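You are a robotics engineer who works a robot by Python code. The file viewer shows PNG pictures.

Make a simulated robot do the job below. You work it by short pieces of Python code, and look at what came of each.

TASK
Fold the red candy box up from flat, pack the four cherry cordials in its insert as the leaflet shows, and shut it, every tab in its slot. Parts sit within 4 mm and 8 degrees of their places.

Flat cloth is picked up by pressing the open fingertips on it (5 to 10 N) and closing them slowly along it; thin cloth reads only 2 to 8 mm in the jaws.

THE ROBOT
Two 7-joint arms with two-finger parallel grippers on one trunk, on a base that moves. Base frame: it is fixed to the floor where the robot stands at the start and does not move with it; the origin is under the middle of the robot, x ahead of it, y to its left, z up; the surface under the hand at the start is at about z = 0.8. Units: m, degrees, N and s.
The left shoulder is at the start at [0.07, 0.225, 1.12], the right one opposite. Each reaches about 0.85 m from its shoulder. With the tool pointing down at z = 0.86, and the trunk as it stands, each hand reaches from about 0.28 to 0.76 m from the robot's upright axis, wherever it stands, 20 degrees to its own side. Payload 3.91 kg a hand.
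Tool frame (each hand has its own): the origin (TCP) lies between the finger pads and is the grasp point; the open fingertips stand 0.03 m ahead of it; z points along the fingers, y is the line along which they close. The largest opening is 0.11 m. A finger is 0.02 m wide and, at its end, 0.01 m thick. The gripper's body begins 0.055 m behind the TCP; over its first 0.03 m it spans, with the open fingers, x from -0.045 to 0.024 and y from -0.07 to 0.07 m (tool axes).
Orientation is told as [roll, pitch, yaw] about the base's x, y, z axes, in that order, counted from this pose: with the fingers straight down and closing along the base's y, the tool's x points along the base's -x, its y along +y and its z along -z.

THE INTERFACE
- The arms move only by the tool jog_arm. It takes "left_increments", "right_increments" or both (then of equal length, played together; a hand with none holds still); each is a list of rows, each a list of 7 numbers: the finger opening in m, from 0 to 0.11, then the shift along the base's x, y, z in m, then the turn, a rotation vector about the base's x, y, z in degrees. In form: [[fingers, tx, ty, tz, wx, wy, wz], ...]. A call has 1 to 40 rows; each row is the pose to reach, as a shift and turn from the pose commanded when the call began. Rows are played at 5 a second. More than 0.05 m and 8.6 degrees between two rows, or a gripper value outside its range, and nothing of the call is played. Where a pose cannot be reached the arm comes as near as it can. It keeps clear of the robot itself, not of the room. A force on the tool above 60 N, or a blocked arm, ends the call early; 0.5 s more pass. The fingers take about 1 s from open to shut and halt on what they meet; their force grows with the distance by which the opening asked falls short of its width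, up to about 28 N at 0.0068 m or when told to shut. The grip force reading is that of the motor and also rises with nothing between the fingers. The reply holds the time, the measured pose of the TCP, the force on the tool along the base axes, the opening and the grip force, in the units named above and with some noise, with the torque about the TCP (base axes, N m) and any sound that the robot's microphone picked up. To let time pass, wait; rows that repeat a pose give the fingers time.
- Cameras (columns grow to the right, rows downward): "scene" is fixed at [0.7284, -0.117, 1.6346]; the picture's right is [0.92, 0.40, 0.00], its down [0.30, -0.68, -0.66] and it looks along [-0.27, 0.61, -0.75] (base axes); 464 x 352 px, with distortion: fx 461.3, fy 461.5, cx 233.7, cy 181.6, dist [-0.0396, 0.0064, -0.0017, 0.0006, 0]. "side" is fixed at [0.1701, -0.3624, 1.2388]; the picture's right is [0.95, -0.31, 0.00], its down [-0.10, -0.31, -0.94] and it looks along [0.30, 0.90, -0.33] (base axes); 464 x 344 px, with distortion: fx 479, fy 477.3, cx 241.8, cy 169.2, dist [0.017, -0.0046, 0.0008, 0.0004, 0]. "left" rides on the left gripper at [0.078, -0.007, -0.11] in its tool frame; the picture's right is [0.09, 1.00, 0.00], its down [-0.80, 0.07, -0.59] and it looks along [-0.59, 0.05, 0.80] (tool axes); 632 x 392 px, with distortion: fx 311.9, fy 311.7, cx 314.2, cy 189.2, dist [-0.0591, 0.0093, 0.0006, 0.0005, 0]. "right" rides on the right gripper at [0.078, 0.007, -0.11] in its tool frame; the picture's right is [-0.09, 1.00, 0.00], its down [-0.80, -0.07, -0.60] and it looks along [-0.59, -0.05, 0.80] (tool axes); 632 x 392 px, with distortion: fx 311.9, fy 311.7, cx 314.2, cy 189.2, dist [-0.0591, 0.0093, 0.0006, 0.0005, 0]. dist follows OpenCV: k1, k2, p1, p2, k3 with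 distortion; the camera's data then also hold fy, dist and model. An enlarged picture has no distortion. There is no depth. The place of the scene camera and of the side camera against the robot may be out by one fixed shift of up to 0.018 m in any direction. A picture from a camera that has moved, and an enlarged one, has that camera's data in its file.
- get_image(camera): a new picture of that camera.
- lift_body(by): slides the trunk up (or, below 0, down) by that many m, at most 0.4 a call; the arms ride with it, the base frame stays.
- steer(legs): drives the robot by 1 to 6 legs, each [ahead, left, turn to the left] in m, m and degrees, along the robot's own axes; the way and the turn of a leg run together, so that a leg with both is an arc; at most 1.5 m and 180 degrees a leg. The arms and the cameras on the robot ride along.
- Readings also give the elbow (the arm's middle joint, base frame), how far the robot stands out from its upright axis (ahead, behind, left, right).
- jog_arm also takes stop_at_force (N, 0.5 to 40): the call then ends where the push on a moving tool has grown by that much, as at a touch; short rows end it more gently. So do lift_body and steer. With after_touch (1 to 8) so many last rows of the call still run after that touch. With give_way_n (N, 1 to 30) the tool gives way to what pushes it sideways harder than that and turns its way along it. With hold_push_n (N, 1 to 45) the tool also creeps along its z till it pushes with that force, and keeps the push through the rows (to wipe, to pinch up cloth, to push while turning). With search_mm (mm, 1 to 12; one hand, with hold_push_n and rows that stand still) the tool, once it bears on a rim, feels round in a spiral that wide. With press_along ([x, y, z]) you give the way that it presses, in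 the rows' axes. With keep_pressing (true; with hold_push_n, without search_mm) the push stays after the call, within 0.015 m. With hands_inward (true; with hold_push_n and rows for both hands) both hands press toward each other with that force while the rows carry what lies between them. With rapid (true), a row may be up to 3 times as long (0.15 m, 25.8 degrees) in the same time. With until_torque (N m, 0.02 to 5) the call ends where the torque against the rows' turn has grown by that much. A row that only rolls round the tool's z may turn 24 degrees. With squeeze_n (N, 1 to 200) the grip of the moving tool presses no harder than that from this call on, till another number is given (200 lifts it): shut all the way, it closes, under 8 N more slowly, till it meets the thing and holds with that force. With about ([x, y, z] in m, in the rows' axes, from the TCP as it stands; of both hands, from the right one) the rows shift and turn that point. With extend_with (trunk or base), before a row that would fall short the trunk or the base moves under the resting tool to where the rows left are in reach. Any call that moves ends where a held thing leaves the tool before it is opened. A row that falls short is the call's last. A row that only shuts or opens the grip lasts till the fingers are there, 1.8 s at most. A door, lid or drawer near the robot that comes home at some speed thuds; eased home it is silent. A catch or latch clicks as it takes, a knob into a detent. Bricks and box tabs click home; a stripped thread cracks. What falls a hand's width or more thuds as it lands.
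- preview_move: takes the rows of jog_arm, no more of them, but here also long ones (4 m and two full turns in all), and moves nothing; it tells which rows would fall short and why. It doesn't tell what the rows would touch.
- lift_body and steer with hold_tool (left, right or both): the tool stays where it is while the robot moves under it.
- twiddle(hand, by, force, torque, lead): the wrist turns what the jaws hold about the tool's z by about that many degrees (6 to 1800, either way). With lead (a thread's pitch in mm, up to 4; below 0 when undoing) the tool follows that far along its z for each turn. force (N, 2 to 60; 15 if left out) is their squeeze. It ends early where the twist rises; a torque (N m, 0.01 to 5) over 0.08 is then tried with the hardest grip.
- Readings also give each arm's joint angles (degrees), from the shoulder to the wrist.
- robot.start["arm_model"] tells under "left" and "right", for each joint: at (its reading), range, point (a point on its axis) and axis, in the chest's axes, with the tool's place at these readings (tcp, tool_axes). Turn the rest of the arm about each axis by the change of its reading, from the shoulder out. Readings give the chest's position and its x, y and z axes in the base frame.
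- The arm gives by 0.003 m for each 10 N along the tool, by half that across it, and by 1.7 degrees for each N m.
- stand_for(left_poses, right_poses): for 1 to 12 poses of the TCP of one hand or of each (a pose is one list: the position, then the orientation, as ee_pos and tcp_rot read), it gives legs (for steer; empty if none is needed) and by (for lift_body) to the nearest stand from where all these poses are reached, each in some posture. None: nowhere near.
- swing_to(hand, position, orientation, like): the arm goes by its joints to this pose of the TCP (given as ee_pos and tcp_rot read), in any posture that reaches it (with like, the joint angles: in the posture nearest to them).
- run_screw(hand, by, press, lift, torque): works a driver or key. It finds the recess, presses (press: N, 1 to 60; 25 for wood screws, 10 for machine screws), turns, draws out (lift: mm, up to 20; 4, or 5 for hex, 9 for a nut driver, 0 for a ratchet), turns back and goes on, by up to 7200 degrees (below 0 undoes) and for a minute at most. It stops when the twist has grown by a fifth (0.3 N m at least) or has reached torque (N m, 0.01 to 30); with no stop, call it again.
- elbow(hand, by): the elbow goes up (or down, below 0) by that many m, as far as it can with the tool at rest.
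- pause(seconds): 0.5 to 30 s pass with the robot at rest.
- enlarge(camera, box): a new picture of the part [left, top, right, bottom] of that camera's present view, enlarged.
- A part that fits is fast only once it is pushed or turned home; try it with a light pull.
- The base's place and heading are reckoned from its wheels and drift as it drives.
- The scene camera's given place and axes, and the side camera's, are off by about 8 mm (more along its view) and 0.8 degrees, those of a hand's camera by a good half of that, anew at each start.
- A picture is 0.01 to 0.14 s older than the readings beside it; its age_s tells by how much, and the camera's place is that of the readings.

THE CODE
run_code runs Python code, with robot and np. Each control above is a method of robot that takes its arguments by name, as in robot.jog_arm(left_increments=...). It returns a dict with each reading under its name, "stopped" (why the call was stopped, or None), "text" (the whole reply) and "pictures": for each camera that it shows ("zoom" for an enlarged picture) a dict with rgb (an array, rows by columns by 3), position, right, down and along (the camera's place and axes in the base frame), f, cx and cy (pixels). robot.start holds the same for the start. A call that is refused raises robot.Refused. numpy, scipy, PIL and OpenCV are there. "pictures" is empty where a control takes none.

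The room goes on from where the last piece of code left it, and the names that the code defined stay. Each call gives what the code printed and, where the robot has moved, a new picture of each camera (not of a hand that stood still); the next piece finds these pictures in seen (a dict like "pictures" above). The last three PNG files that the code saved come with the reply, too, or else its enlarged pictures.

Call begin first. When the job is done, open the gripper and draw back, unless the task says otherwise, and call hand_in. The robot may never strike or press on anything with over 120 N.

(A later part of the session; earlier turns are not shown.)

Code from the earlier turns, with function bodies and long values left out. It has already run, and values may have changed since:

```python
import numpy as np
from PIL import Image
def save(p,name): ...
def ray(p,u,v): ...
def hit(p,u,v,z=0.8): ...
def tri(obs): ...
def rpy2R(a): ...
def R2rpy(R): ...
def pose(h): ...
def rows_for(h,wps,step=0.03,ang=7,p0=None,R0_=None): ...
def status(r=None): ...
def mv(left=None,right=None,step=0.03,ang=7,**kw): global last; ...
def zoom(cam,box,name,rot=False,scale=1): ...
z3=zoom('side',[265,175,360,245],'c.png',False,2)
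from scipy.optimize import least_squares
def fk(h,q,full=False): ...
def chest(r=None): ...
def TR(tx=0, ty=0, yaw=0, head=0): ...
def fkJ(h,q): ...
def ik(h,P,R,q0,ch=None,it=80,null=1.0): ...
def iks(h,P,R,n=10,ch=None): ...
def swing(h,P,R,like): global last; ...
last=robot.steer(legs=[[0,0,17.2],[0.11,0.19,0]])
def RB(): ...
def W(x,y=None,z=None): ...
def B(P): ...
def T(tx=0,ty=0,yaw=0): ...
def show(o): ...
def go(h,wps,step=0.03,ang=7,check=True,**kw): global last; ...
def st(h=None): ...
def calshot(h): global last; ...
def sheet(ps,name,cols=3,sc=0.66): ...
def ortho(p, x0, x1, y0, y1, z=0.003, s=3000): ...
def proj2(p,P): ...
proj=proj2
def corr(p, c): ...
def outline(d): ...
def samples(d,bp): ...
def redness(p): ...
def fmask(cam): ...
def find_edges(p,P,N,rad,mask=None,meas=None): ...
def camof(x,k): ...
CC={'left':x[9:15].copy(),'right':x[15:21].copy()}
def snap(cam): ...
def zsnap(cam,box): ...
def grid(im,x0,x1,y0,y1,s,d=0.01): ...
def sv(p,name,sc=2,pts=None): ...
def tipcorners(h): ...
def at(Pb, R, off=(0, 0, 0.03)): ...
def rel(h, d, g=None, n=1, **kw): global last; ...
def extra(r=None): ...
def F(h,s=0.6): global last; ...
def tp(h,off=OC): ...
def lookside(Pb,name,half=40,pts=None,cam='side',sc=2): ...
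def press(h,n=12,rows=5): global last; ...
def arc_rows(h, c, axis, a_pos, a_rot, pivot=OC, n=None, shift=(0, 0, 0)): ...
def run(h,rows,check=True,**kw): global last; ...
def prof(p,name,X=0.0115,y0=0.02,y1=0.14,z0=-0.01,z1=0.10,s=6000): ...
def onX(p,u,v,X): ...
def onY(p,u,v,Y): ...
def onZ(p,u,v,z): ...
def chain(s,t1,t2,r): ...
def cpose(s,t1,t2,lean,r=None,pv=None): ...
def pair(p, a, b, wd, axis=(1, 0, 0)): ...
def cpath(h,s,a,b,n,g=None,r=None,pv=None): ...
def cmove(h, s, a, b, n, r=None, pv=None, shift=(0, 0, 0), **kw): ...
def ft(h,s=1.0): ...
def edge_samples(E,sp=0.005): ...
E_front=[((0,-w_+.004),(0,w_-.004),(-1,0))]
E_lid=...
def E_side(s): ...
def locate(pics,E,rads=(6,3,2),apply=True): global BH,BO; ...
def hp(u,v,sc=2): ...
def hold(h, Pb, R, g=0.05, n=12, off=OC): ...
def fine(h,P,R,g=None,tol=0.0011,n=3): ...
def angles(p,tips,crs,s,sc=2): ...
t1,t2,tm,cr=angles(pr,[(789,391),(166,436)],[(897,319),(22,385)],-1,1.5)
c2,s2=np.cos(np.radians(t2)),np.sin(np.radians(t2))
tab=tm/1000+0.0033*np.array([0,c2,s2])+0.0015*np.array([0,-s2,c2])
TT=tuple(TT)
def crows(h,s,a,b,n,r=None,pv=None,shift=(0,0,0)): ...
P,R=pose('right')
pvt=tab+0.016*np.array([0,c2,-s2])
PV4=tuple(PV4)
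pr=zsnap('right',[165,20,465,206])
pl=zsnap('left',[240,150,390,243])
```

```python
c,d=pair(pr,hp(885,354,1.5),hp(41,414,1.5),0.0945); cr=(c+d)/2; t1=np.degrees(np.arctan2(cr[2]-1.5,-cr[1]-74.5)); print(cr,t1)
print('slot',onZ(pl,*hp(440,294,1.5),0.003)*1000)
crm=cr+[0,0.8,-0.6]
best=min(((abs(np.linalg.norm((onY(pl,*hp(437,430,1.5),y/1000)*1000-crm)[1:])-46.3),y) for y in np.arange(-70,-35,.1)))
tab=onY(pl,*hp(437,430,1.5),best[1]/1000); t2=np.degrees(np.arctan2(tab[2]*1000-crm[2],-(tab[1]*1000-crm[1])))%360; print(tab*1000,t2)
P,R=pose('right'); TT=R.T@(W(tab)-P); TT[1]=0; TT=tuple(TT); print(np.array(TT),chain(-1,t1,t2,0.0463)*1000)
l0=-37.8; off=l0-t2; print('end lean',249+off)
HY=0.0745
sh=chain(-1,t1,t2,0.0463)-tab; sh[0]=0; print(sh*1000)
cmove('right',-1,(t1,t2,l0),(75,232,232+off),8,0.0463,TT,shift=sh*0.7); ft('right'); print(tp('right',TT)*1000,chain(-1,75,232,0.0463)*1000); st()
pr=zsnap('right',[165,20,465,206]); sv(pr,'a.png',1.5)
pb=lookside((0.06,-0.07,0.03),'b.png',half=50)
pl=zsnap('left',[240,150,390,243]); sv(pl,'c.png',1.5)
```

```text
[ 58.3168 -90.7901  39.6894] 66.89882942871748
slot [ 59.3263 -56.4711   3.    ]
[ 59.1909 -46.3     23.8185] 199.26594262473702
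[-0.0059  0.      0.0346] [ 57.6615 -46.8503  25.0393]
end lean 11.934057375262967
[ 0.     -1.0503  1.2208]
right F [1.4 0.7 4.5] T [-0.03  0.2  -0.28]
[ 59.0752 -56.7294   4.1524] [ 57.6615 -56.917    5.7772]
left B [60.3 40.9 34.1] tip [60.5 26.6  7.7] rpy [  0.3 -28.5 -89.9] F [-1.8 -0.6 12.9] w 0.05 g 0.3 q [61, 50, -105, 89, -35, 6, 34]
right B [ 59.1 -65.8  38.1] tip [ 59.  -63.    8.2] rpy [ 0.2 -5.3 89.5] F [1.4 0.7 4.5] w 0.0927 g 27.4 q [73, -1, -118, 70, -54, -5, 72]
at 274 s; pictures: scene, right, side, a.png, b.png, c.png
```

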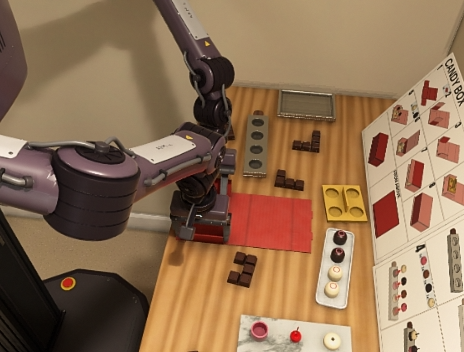

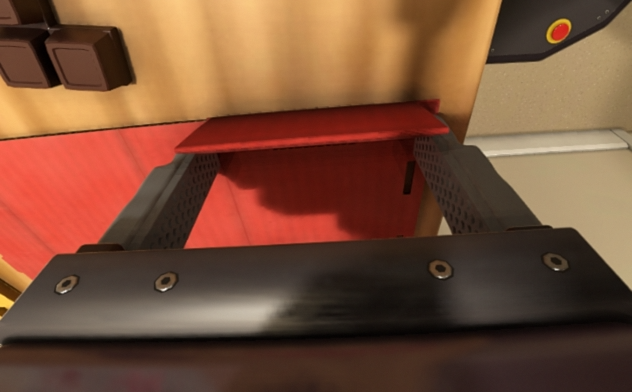

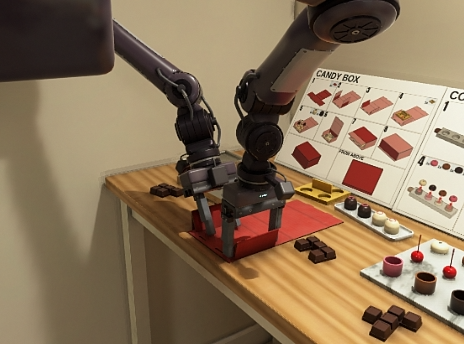

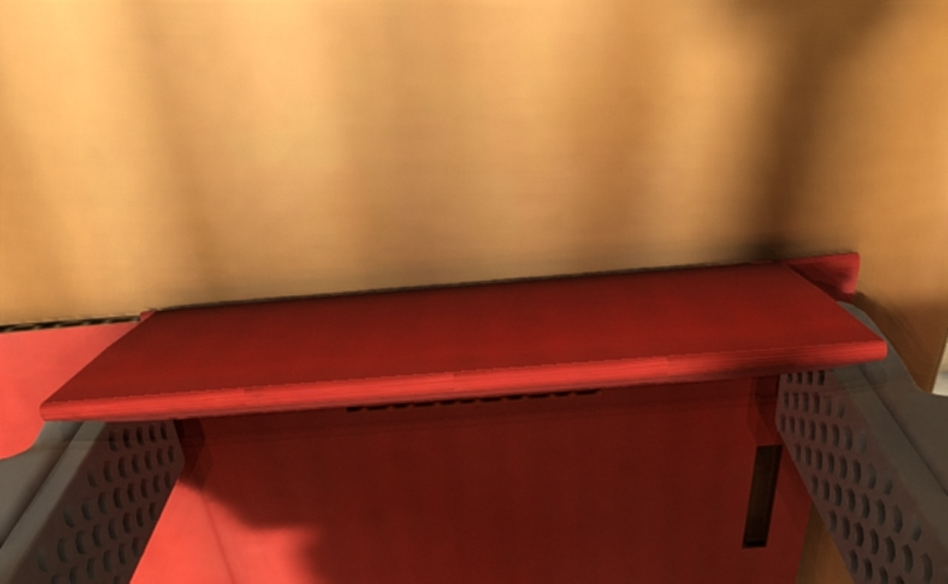

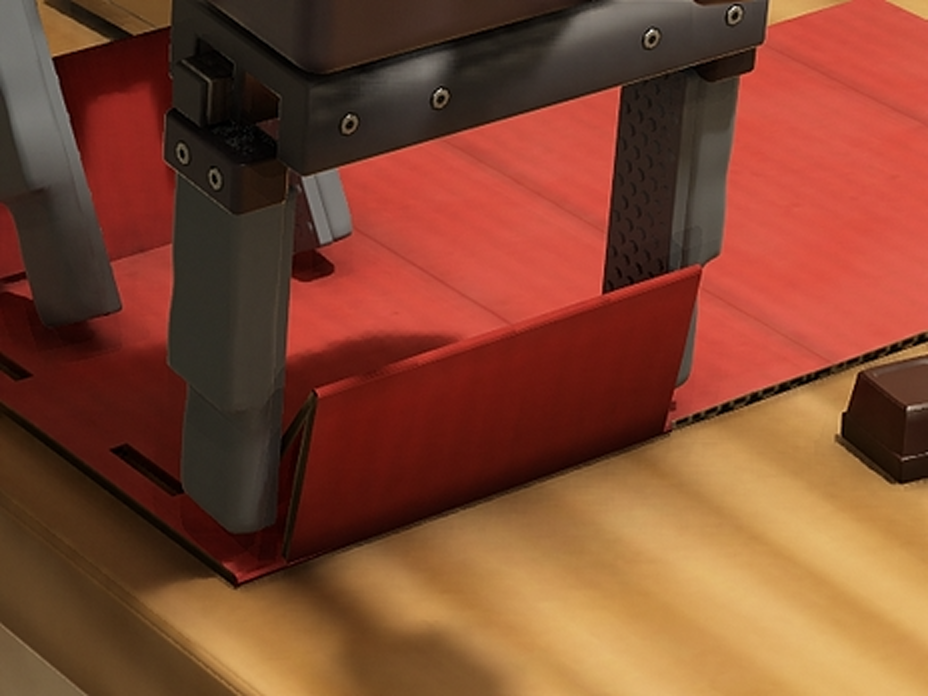

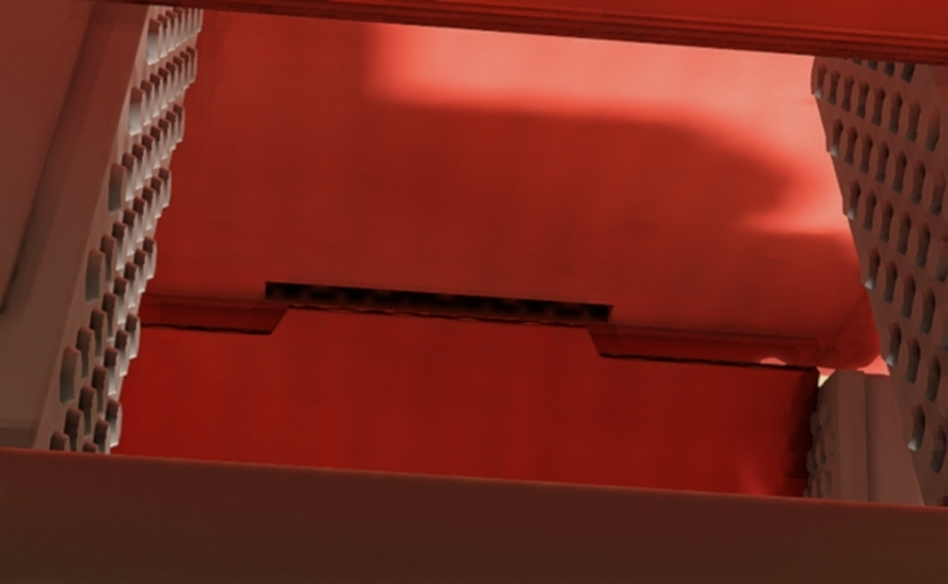

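```python
cmove('right',-1,(75,232,232+off),(83,241,241+off),4,0.0463,TT,shift=(0,0,0.0003)); ft('right'); print(tp('right',TT)*1000); st('right')
pl=zsnap('left',[240,150,390,243]); sv(pl,'a.png',1.5)
cmove('right',-1,(83,241,241+off),(89,247,247+off),3,0.0463,TT); ft('right'); print(tp('right',TT)*1000); st()
pb=lookside((0.06,-0.07,0.03),'b.png',half=50)
pl=zsnap('left',[240,150,390,243]); sv(pl,'c.png',1.5)
```

```text
right F [-1.1 -0.1  6.4] T [-0.04 -0.6  -0.32]
[ 59.0321 -54.5211   2.1334]
right B [ 59.1 -57.9  37.1] tip [ 59.  -60.    7.2] rpy [ 0.1  4.1 89.6] F [-1.1 -0.1  6.4] w 0.0927 g 27.5 q [72, -11, -120, 59, -63, -4, 74]
>> heard: click
right F [0.1 0.8 3.1] T [ 0.03 -0.06 -0.3 ]
[ 58.6584 -55.7441   1.1722]
left B [60.3 40.9 34.1] tip [60.6 26.6  7.7] rpy [  0.3 -28.5 -89.8] F [-0.1 -1.  13.4] w 0.05 g 0.0 q [61, 50, -105, 89, -35, 6, 34]
right B [ 58.8 -55.8  36.3] tip [ 58.6 -60.8   6.7] rpy [ 0.2  9.5 89.6] F [0.1 0.8 3.1] w 0.0927 g 27.3 q [68, -17, -118, 49, -70, -6, 71]
at 278 s; pictures: scene, right, side, a.png, b.png, c.png
```

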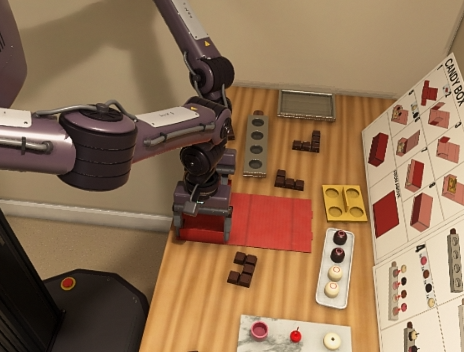

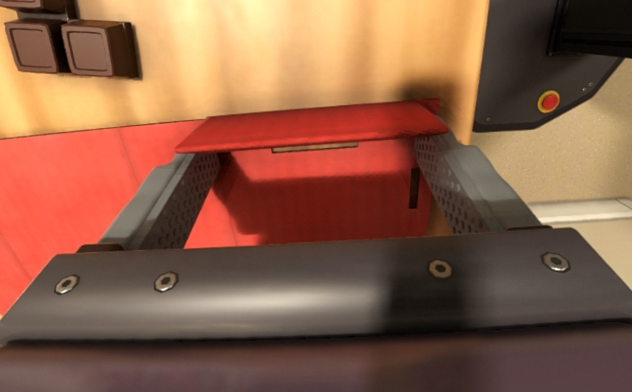

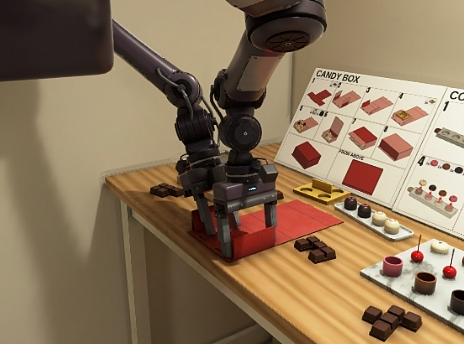

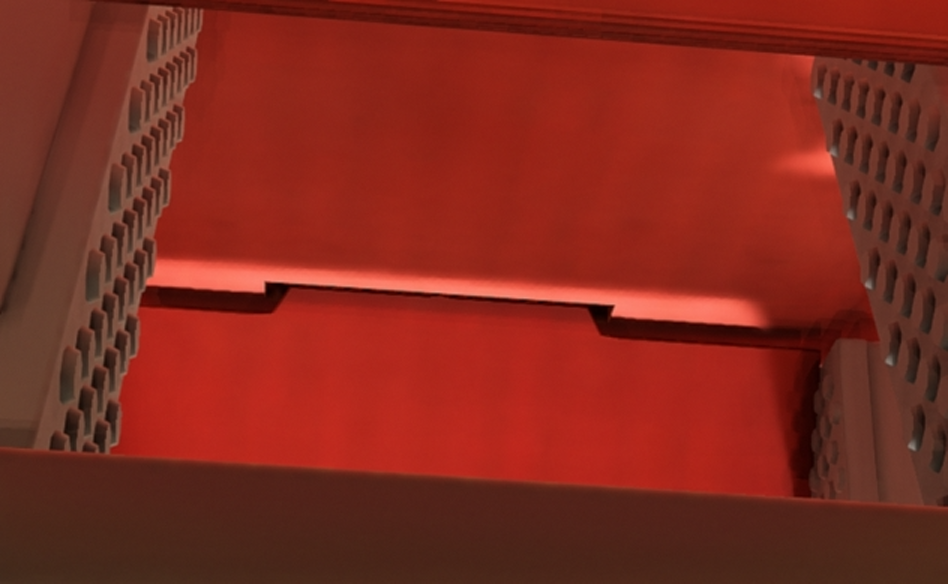

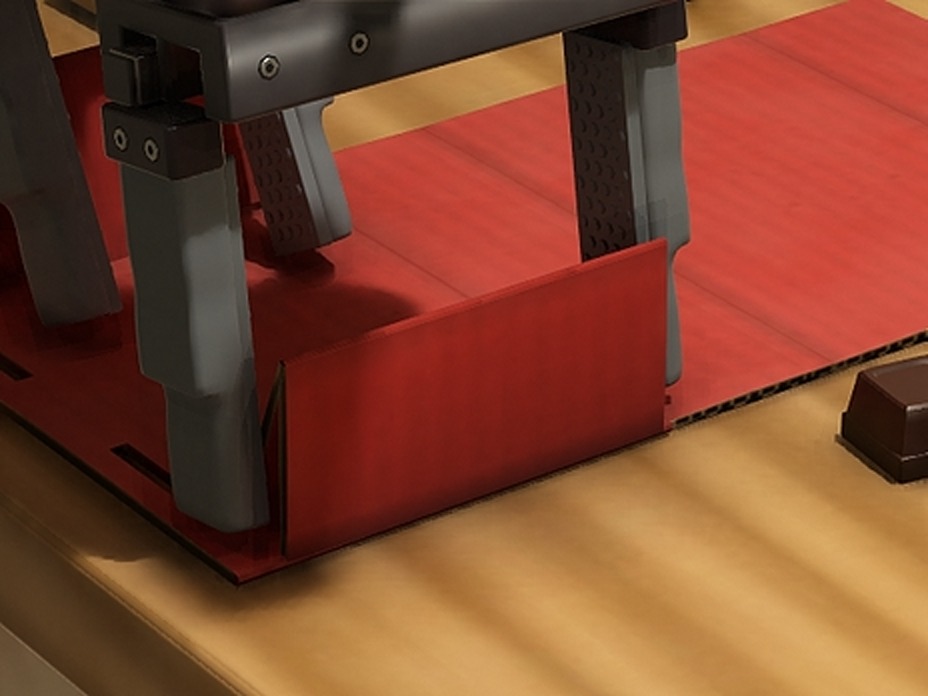

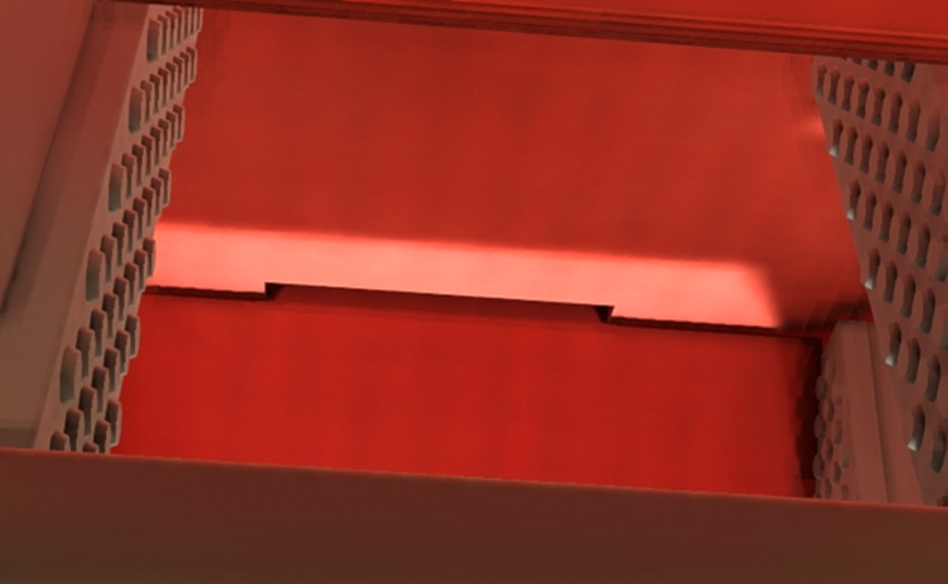

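```python
rel('right',(0,0,0),g=0.108,n=3); extra()
go('right',[(at((0.059,-0.062,0.03),T(0,0,90)),T(0,0,90)),(at((0.059,-0.075,0.08),T(8,0,90)),T(8,0,90))],step=0.012)
go('right',[(W(0.12,-0.20,0.18),T(15,0,90),0.11)])
rel('left',(0,-0.003,0.07),n=6)
go('left',[(W(0.22,0.12,0.17),T(-5,-20,-60),0.11)]); st()
pl=snap('left'); sv(pl,'a.png',2)
pb=lookside((0.06,0,0.02),'b.png',half=60)
pc=lookside((0.37,0.0,0.02),'c.png',half=80,cam='scene')
```

```text
left B [220.8 121.9 170.1] tip [230.9 119.4 142. ] rpy [ 15.1 -13.8 -62.8] F [0.3 0.9 0.5] w 0.1092 g 0.1 q [79, 50, -98, 88, -54, -14, 64]
right B [ 119.9 -199.5  180.2] tip [ 120.1 -191.8  151.2] rpy [ -0.2 -15.   89.8] F [-0.4 -0.1 -0.2] w 0.1077 g 0.0 q [85, 34, -104, 94, -60, 2, 60]
at 286 s; pictures: scene, right, left, side, a.png, b.png, c.png
```

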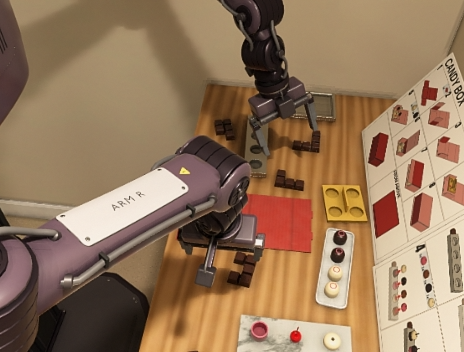

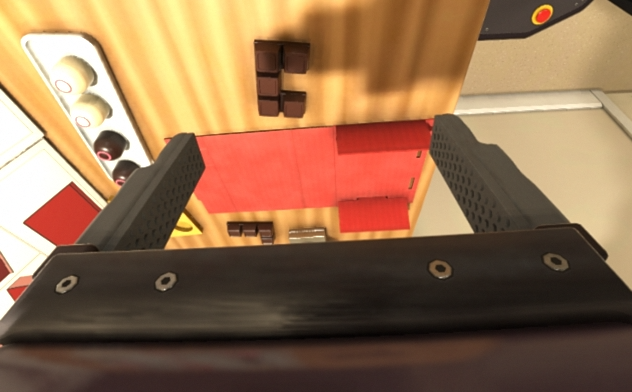

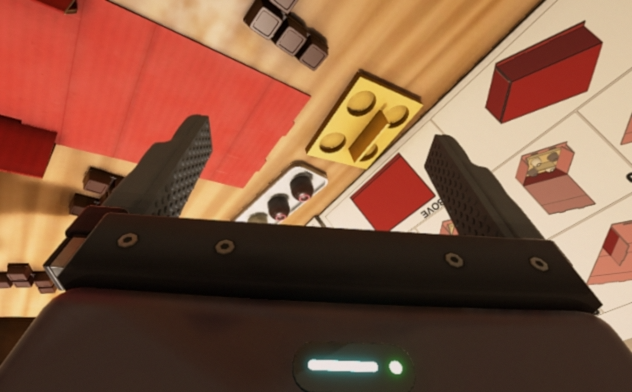

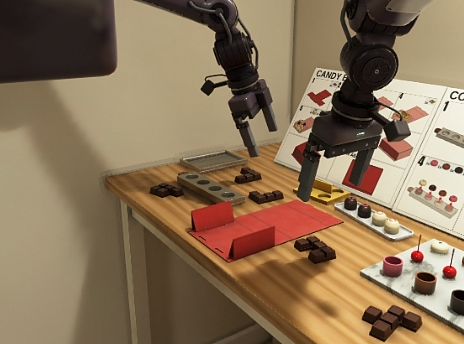

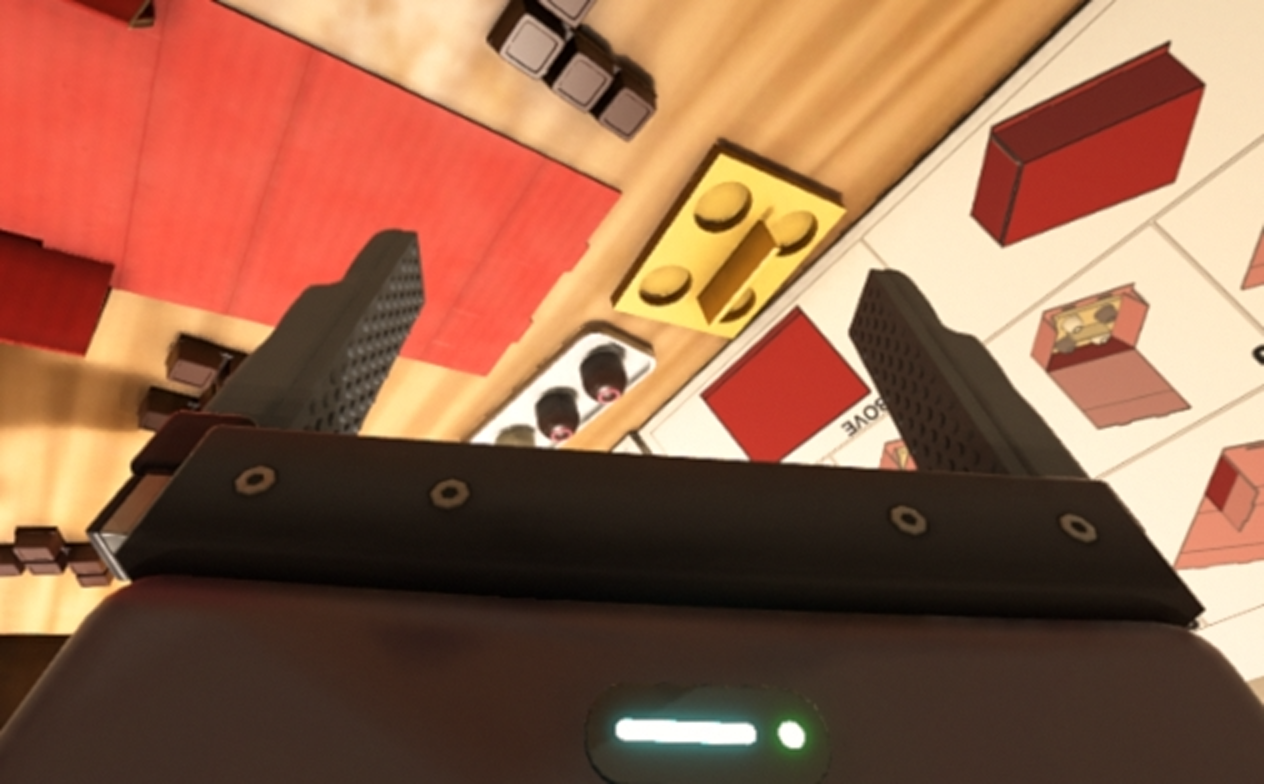

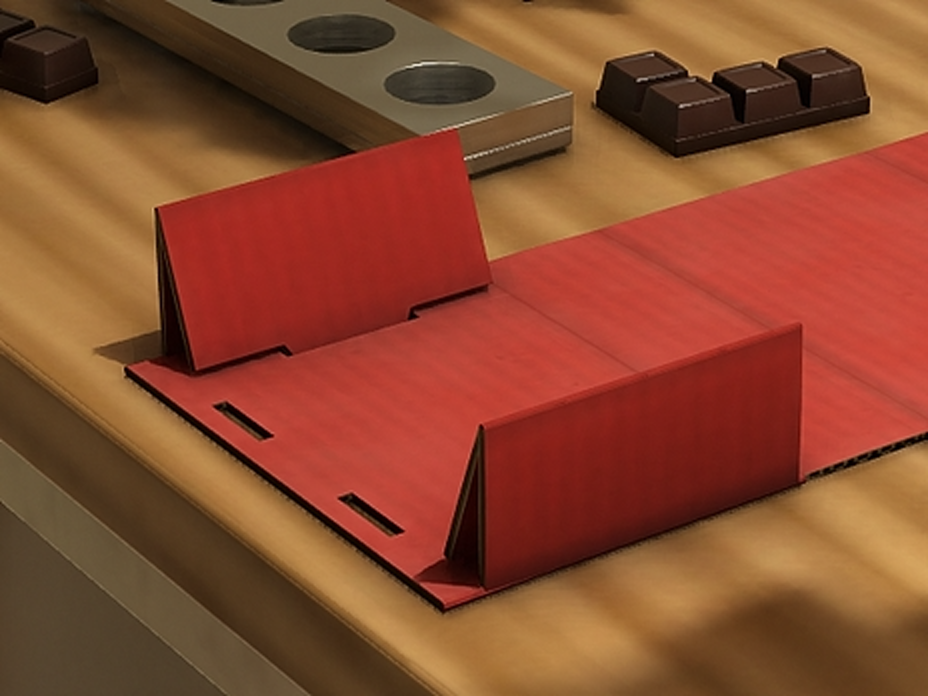

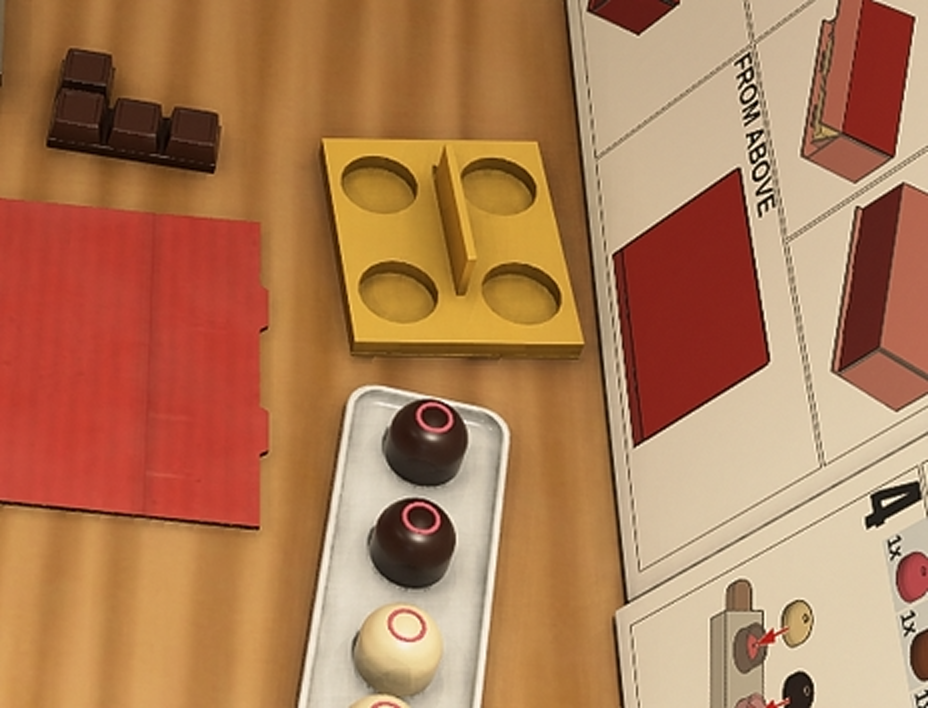

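```python
z3c=corr(z3,CC['side'])
def T3(obs):
    X,e=tri([(p,*hp(u,v,sc)) for p,u,v,sc in obs]); return B(X)*1000,e
plz=zsnap('left',[270,60,440,225]); sv(plz,'a.png',1.5)
print('FL',T3([(pc,322,139,2),(z3c,274,145,2),(pl,722,152,2)]))
print('FR',T3([(pc,353,342,2),(z3c,606,266,2),(pl,614,307,2)]))
print('BR',T3([(pc,585,345,2),(z3c,837,173,2),(pl,733,337,2)]))
print('BL',T3([(pc,538,142,2),(pl,846,210,2)]))
print('hL',T3([(pc,449,146,2),(z3c,466,37,2)]))
print('hR',T3([(pc,471,260,2),(z3c,653,98,2)]))
print('c1top',T3([(pc,434,416,2),(z3c,841,225,2),(pl,607,396,2)]))
print('c2top',T3([(pc,421,517,2),(pl,561,435,2)]))
print('leaflet',onZ(pc,*hp(566,20),0)*1000,onZ(pc,*hp(618,600),0)*1000)
Image.fromarray(grid(ortho(pc,0.30,0.46,0.0,0.2,z=0.010,s=4500),0.30,0.46,0.0,0.2,4500)).save('b.png')
```

```text
FL (array([321.7106, 117.2496,   8.2573]), [array([ 1.3, -0.5]), array([ 0.8, -1.1]), array([-1.5, -0.9])])
FR (array([331.5991,  12.4381,   8.8488]), [array([ 1.1, -0.9]), array([ 1.1, -0.1]), array([-0.9, -0.4])])
BR (array([420.9348,  21.6493,   8.9775]), [array([-0. , -1.2]), array([ 2.5, -0.4]), array([-0.6, -0.6])])
BL (array([410.7499, 125.3745,   9.5041]), [array([ 0.9, -0.8]), array([-0.9, -0.2])])
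hL (array([367.5358,  98.4138,  31.9206]), [array([-0.3, -0.8]), array([1.2, 0.7])])
hR (array([372.9501,  39.4854,  32.679 ]), [array([-0.4, -1.1]), array([1.6, 1. ])])
c1top (array([355.4996, -36.1854,  30.4232]), [array([-0.7, -0.1]), array([ 1.9, -1.3]), array([-0. , -0.5])])
c2top (array([349.4363, -81.5683,  30.6015]), [array([ 0.2, -0.1]), array([-0.1, -0. ])])
leaflet [429.9016 206.5552   0.    ] [425.885  -88.7489   0.    ]
at 286 s; pictures: a.png, b.png
```

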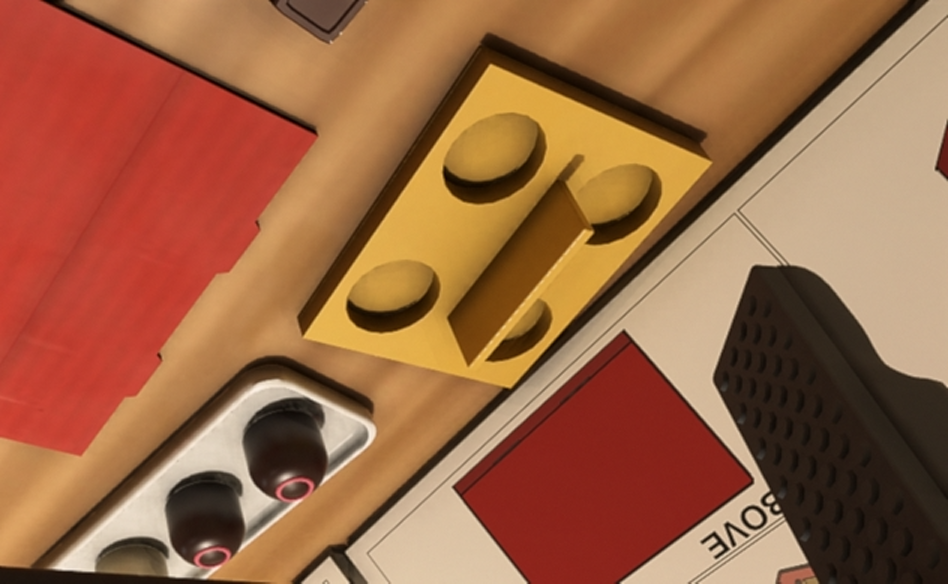

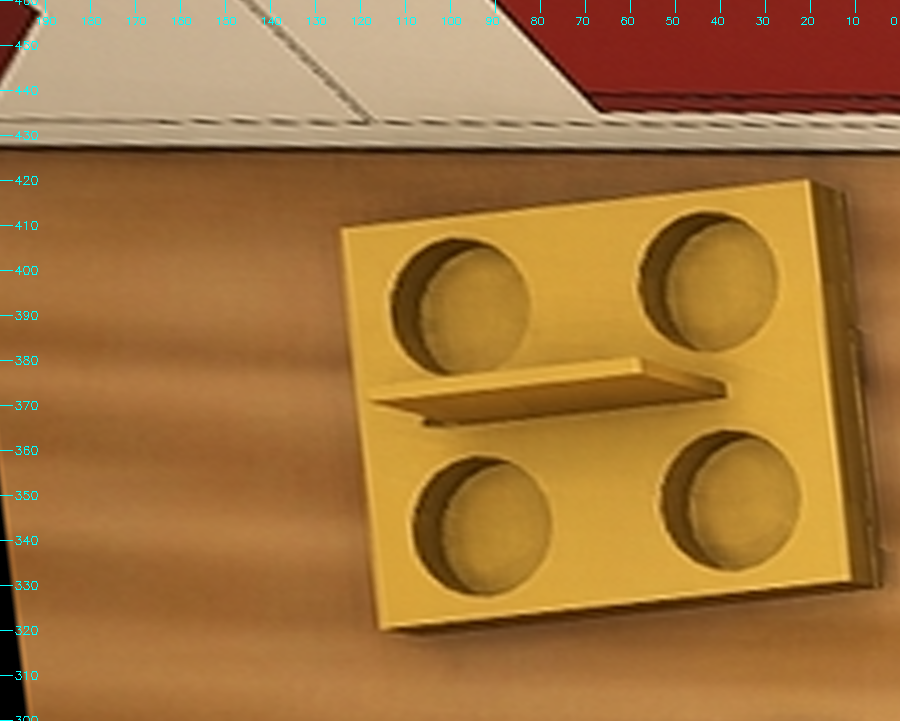

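```python
c0,C0=chest(); print(B(c0),last['robot x, y, heading'],last['stands out'])
tests=[('left',W(0.371,0.069,0.045),T(0,0,-85)),('left',W(0.371,0.069,0.13),T(0,0,-85)),('left',W(0.059,0,0.045),T(0,0,-90)),('left',W(0.059,0,0.13),T(0,0,-90)),
('right',W(0.355,-0.036,0.04),T(0,0,90)),('right',W(0.337,-0.172,0.04),T(0,0,90)),('right',W(0.355,-0.036,0.13),T(0,0,90)),('right',W(0.035,0.028,0.045),T(0,0,180)),('right',W(0.035,0.028,0.13),T(0,0,180)),('right',W(0.035,0.028,0.045),T(0,0,0)),('right',W(0.084,-0.028,0.045),T(0,0,180))]
for dx,H in[(0,1.15),(0.05,1.15),(0.05,1.22),(0.08,1.22),(0.08,1.28)]:
    ch=(np.array([*(c0+RB()@[dx,0,0])[:2],H]),C0); out=[]
    for h,P,R in tests:
        best=None
        for q7 in(-120,0,120):
            q,e,m,pts=ik(h,P,R,[85,35,-110,90,-60,0,q7],ch,it=50)
            if e<0.001 and (best is None or m>best[0]): best=(round(m),int(q[3]))
        out.append(best)
    print(dx,H,out)
```

```text
[-0.3574 -0.1193  0.5494] [0.0476, 0.2099, 17.1] [0.65, 0.265, 0.512, 0.448]
0 1.15 [None, None, (20, 113), (19, 116), None, None, None, (5, 76), (6, 81), (0, 81), (14, 78)]
0.05 1.15 [None, None, (20, 123), (17, 127), None, (1, 28), None, (5, 86), (7, 91), (3, 88), (15, 89)]
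0.05 1.22 [None, None, (21, 116), (20, 124), None, None, None, (5, 79), (6, 87), (1, 82), (15, 82)]
0.08 1.22 [(18, 30), (15, 42), (21, 122), (14, 130), None, (14, 33), None, (5, 84), (5, 92), (1, 86), (15, 88)]
0.08 1.28 [(4, 20), (18, 35), (23, 114), (19, 124), None, (16, 24), None, (5, 75), (5, 87), None, (15, 80)]
at 286 s; pictures: none, as the robot has not moved
```

```python
tests=[('left',W(0.371,0.069,0.045),T(0,0,-85)),('left',W(0.059,0,0.045),T(0,0,-90)),('left',W(0.059,0,0.13),T(0,0,-90)),
('left',W(0.355,-0.036,0.04),T(0,0,-90)),('left',W(0.337,-0.172,0.04),T(0,0,-90)),('left',W(0.035,0.028,0.045),T(0,0,-180)),('left',W(0.035,0.028,0.13),T(0,0,-180)),('left',W(0.035,-0.028,0.13),T(0,0,-180)),('left',W(0.035,-0.028,0.045),T(0,0,0)),
('right',W(0.355,-0.036,0.04),T(0,0,90)),('right',W(0.337,-0.172,0.04),T(0,0,90)),('right',W(0.035,0.028,0.045),T(0,0,180)),('right',W(0.035,0.028,0.13),T(0,0,180))]
for dx,H in[(0.09,1.25),(0.11,1.25),(0.11,1.30),(0.13,1.30)]:
    ch=(np.array([*(c0+RB()@[dx,0,0])[:2],H]),C0); out=[]
    for h,P,R in tests:
        best=None
        for q7 in(-60,100):
            q,e,m,pts=ik(h,P,R,[85,35,-110,90,-60,0,q7],ch,it=50)
            if e<0.001 and (best is None or m>best[0]): best=(round(m),int(q[3]))
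        out.append(best)
    print(dx,H,out)
```

```text
0.09 1.25 [(20, 31), (21, 119), (14, 129), (18, 30), None, (19, 125), (8, 135), (12, 131), (1, 123), None, (15, 32), (5, 81), (4, 91)]
0.11 1.25 [(21, 44), (21, 123), (11, 133), (21, 43), None, (16, 128), (5, 139), (9, 134), (2, 126), None, (20, 44), (4, 84), (4, 94)]
0.11 1.3 [(24, 33), (23, 115), (16, 127), (20, 30), None, (23, 120), (11, 133), (15, 129), (3, 115), None, (16, 32), (5, 76), (4, 89)]
0.13 1.3 [(24, 45), (23, 118), (13, 130), (23, 42), None, (21, 123), (8, 136), (12, 132), (1, 121), None, (22, 43), (5, 78), (3, 91)]
at 286 s; pictures: none, as the robot has not moved
```

```python
go('right',[(W(0.04,-0.30,0.26),T(15,0,90))])
go('left',[(W(0.08,0.12,0.25),T(-10,0,-90))])
last=robot.steer(legs=[[0.11,-0.08,0]]); extra()
last=robot.lift_body(by=-0.05); extra(); st()
c0,C0=chest(); print(B(c0),last['robot x, y, heading'],last['stands out'])
tests=[('left',W(0.371,0.069,0.045),T(0,0,-85)),('left',W(0.059,0,0.045),T(0,0,-90)),('left',W(0.059,0,0.13),T(0,0,-90)),
('left',W(0.355,-0.036,0.04),T(0,0,-90)),('left',W(0.337,-0.172,0.04),T(0,0,-90)),('left',W(0.035,0.028,0.045),T(0,0,-180)),('left',W(0.035,0.028,0.12),T(0,0,-180)),('left',W(0.035,-0.028,0.12),T(0,0,-180)),('left',W(0.035,-0.028,0.045),T(0,0,0))]
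for h,P,R in tests:
    o=[ik(h,P,R,[85,35,-110,90,-60,0,q7],it=50) for q7 in(-60,100)]
    print([(q.round(0).tolist(),round(m)) for q,e,m,_ in o if e<0.001][:1])
```

```text
left B [188.1  40.6 201.6] tip [188.1  35.3 172.1] rpy [  0.1 -10.2 -90. ] F [-0.   0.3 -0.4] w 0.1092 g 0.0 q [90, 62, -98, 110, -75, 4, 48]
right B [ 148.9 -379.8  208.9] tip [ 148.8 -372.1  179.9] rpy [  0.1 -15.   90.3] F [-0.9  0.3  0.3] w 0.1077 g 0.1 q [95, 60, -103, 120, -68, 6, 59]
[-0.2515 -0.2009  0.5012] [0.176, 0.1659, 17.0] [0.511, 0.265, 0.553, 0.545]
[([77.0, 14.0, -121.0, 27.0, -61.0, 23.0, 28.0], 23)]
[([69.0, 55.0, -109.0, 118.0, -62.0, -27.0, 59.0], 22)]
[([91.0, 57.0, -117.0, 130.0, -69.0, -16.0, 71.0], 14)]
[([75.0, 9.0, -108.0, 33.0, -66.0, 9.0, 29.0], 18)]
[([76.0, -11.0, -127.0, 27.0, -60.0, 23.0, 49.0], 12)]
[([70.0, 62.0, -112.0, 122.0, -59.0, -28.0, -36.0], 22)]
[([88.0, 65.0, -117.0, 133.0, -68.0, -20.0, -26.0], 11)]
[([91.0, 50.0, -120.0, 132.0, -67.0, -19.0, -11.0], 12)]
[([67.0, 51.0, -108.0, 120.0, -64.0, -30.0, 155.0], 17)]
at 293 s; pictures: scene, right, left, side
```

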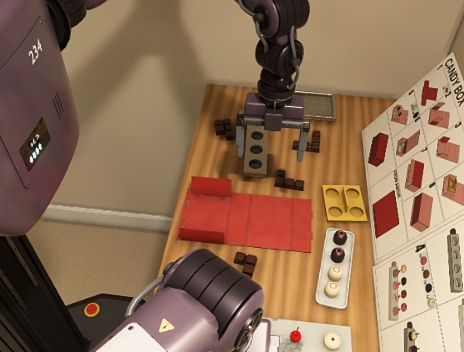

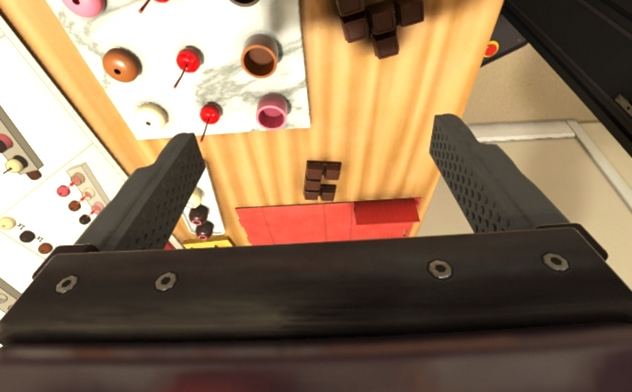

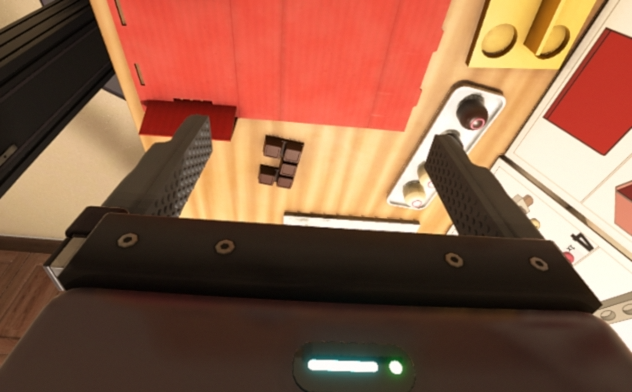

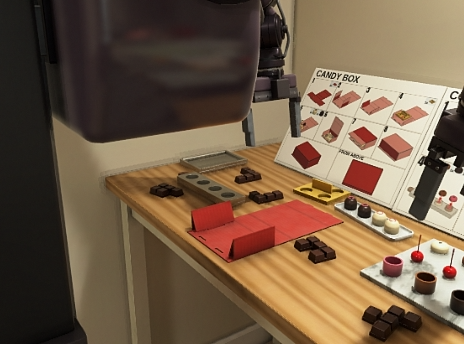

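```python
go('left',[(W(0.13,0.10,0.15),T(-10,0,-90))])
pl=snap('left'); locate([pl],E_front+E_lid,rads=(10,5,3,2))
def refit_fixed(E):
    # re-aim the fixed cameras so that they agree with the box frame found by the hand camera
    P2,N2=edge_samples(E); Pm=W(np.c_[P2,np.full(len(P2),0.003)]); Nm=np.c_[N2,np.zeros(len(P2))]@RB().T
    for cam in('scene','side'):
        p=dict(robot.get_image(camera=cam)['pictures'][cam]); c0=CC[cam].copy(); c=c0.copy()
        for rad in(5,3,2):
            o=find_edges(corr(p,c),Pm,Nm,rad)
            def res(c):
                e=((proj(corr(p,c),Pm[o[:,0].astype(int)])-o[:,1:3])*o[:,3:5]).sum(1)
                return np.r_[np.sign(e)*np.sqrt(np.log1p((e/(rad/4))**2))*(rad/4)/.3,(c-c0)/np.array([.004]*3+[.004]*3)]
            c=least_squares(res,c,x_scale=1e-3).x
        CC[cam]=c; print(cam,len(o),((c-c0)*1000).round(1))
refit_fixed(E_front+E_lid)
Ri=T(0,0,-84.6)
go('left',[(W(0.371,0.069,0.11),Ri,0.04)]); st('left')
pl=snap('left'); sv(pl,'a.png',2)
Image.fromarray(grid(ortho(pl,0.30,0.44,-0.02,0.15,z=0.010,s=5000),0.30,0.44,-0.02,0.15,5000)).save('b.png')
```

```text
locate: shift [1.7 1.7] turn -0.0 n [80] med 0.07
scene 110 [ 1.9 -0.5  0.8  0.4 -0.5 -4.8]
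side 106 [-0.2 -1.7  1.9 -0.7  0.5 -1.7]
left B [372.4  71.2 108.7] tip [372.4  71.4  78.7] rpy [ -0.    0.3 -84.9] F [0.9 0.3 0.3] w 0.0404 g 0.0 q [83, 22, -107, 40, -72, 10, 26]
at 297 s; pictures: scene, left, side, a.png, b.png
```

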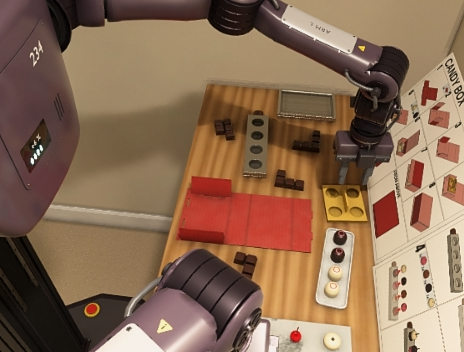

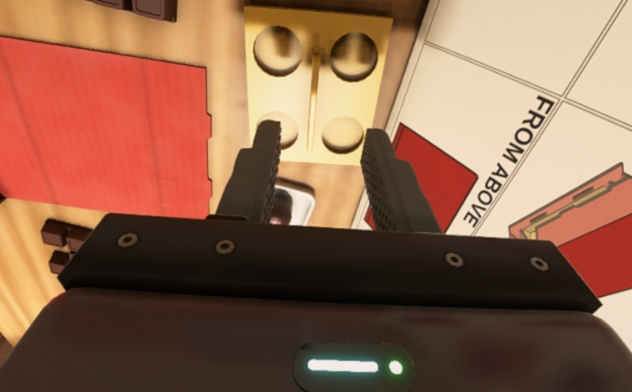

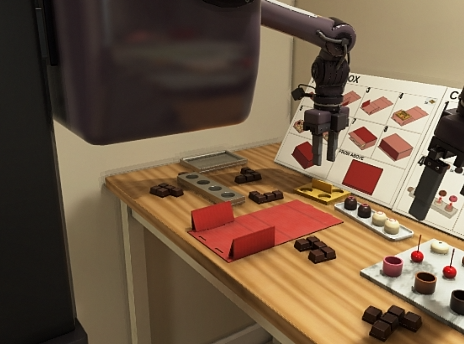

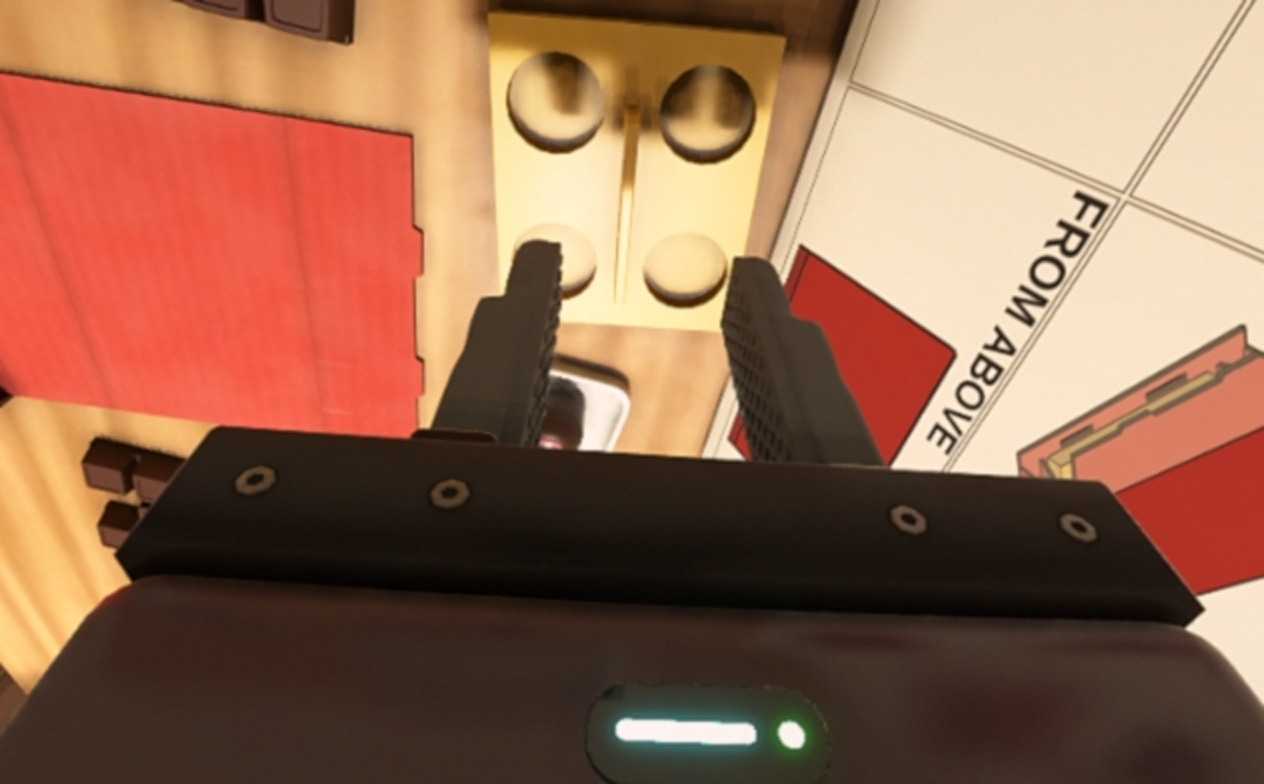

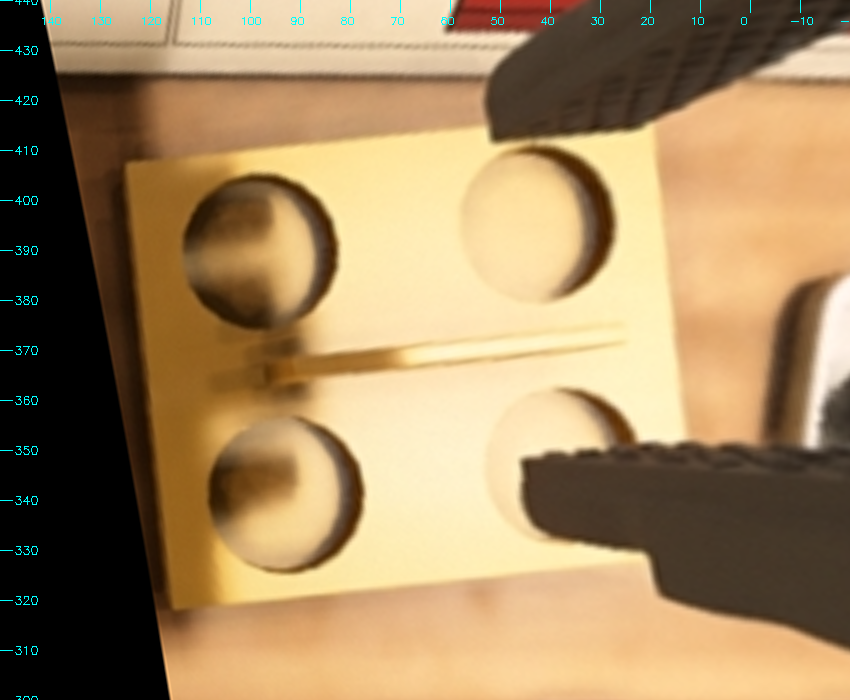

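```python
Ri=T(0,0,-84.1)
go('left',[(W(0.3683,0.0676,0.075),Ri,0.025)],step=0.012); fine('left',W(0.3683,0.0676,0.075),Ri)
go('left',[(W(0.3683,0.0676,0.0445),Ri)],step=0.008); fine('left',W(0.3683,0.0676,0.0445),Ri); st('left')
rel('left',(0,0,0),g=0.0,n=4,squeeze_n=16); st('left'); Pg,Rg=pose('left')
rel('left',(-0.005,0,0.06),n=8); st('left')
pl=zsnap('left',[190,10,450,200]); sv(pl,'a.png',1.5)
pb=lookside((0.365,0.07,0.07),'b.png',half=40)
```

```text
left B [368.6  66.4  44.3] tip [368.7  66.3  14.3] rpy [  0.2  -0.2 -84. ] F [ 0.4 -0.   0.5] w 0.0252 g 0.0 q [76, 17, -108, 30, -66, 12, 24]
left B [366.9  66.7  45.1] tip [367.   66.6  15.1] rpy [  0.1  -0.1 -84. ] F [-0.5  0.6  0.4] w 0.0032 g 16.7 q [75, 17, -108, 30, -66, 12, 24]
left B [363.3  68.  104.3] tip [363.3  68.   74.3] rpy [  0.1  -0.1 -84. ] F [0.4 0.1 0.1] w 0.0032 g 17.4 q [83, 25, -107, 46, -70, 9, 29]
at 309 s; pictures: scene, left, side, a.png, b.png
```

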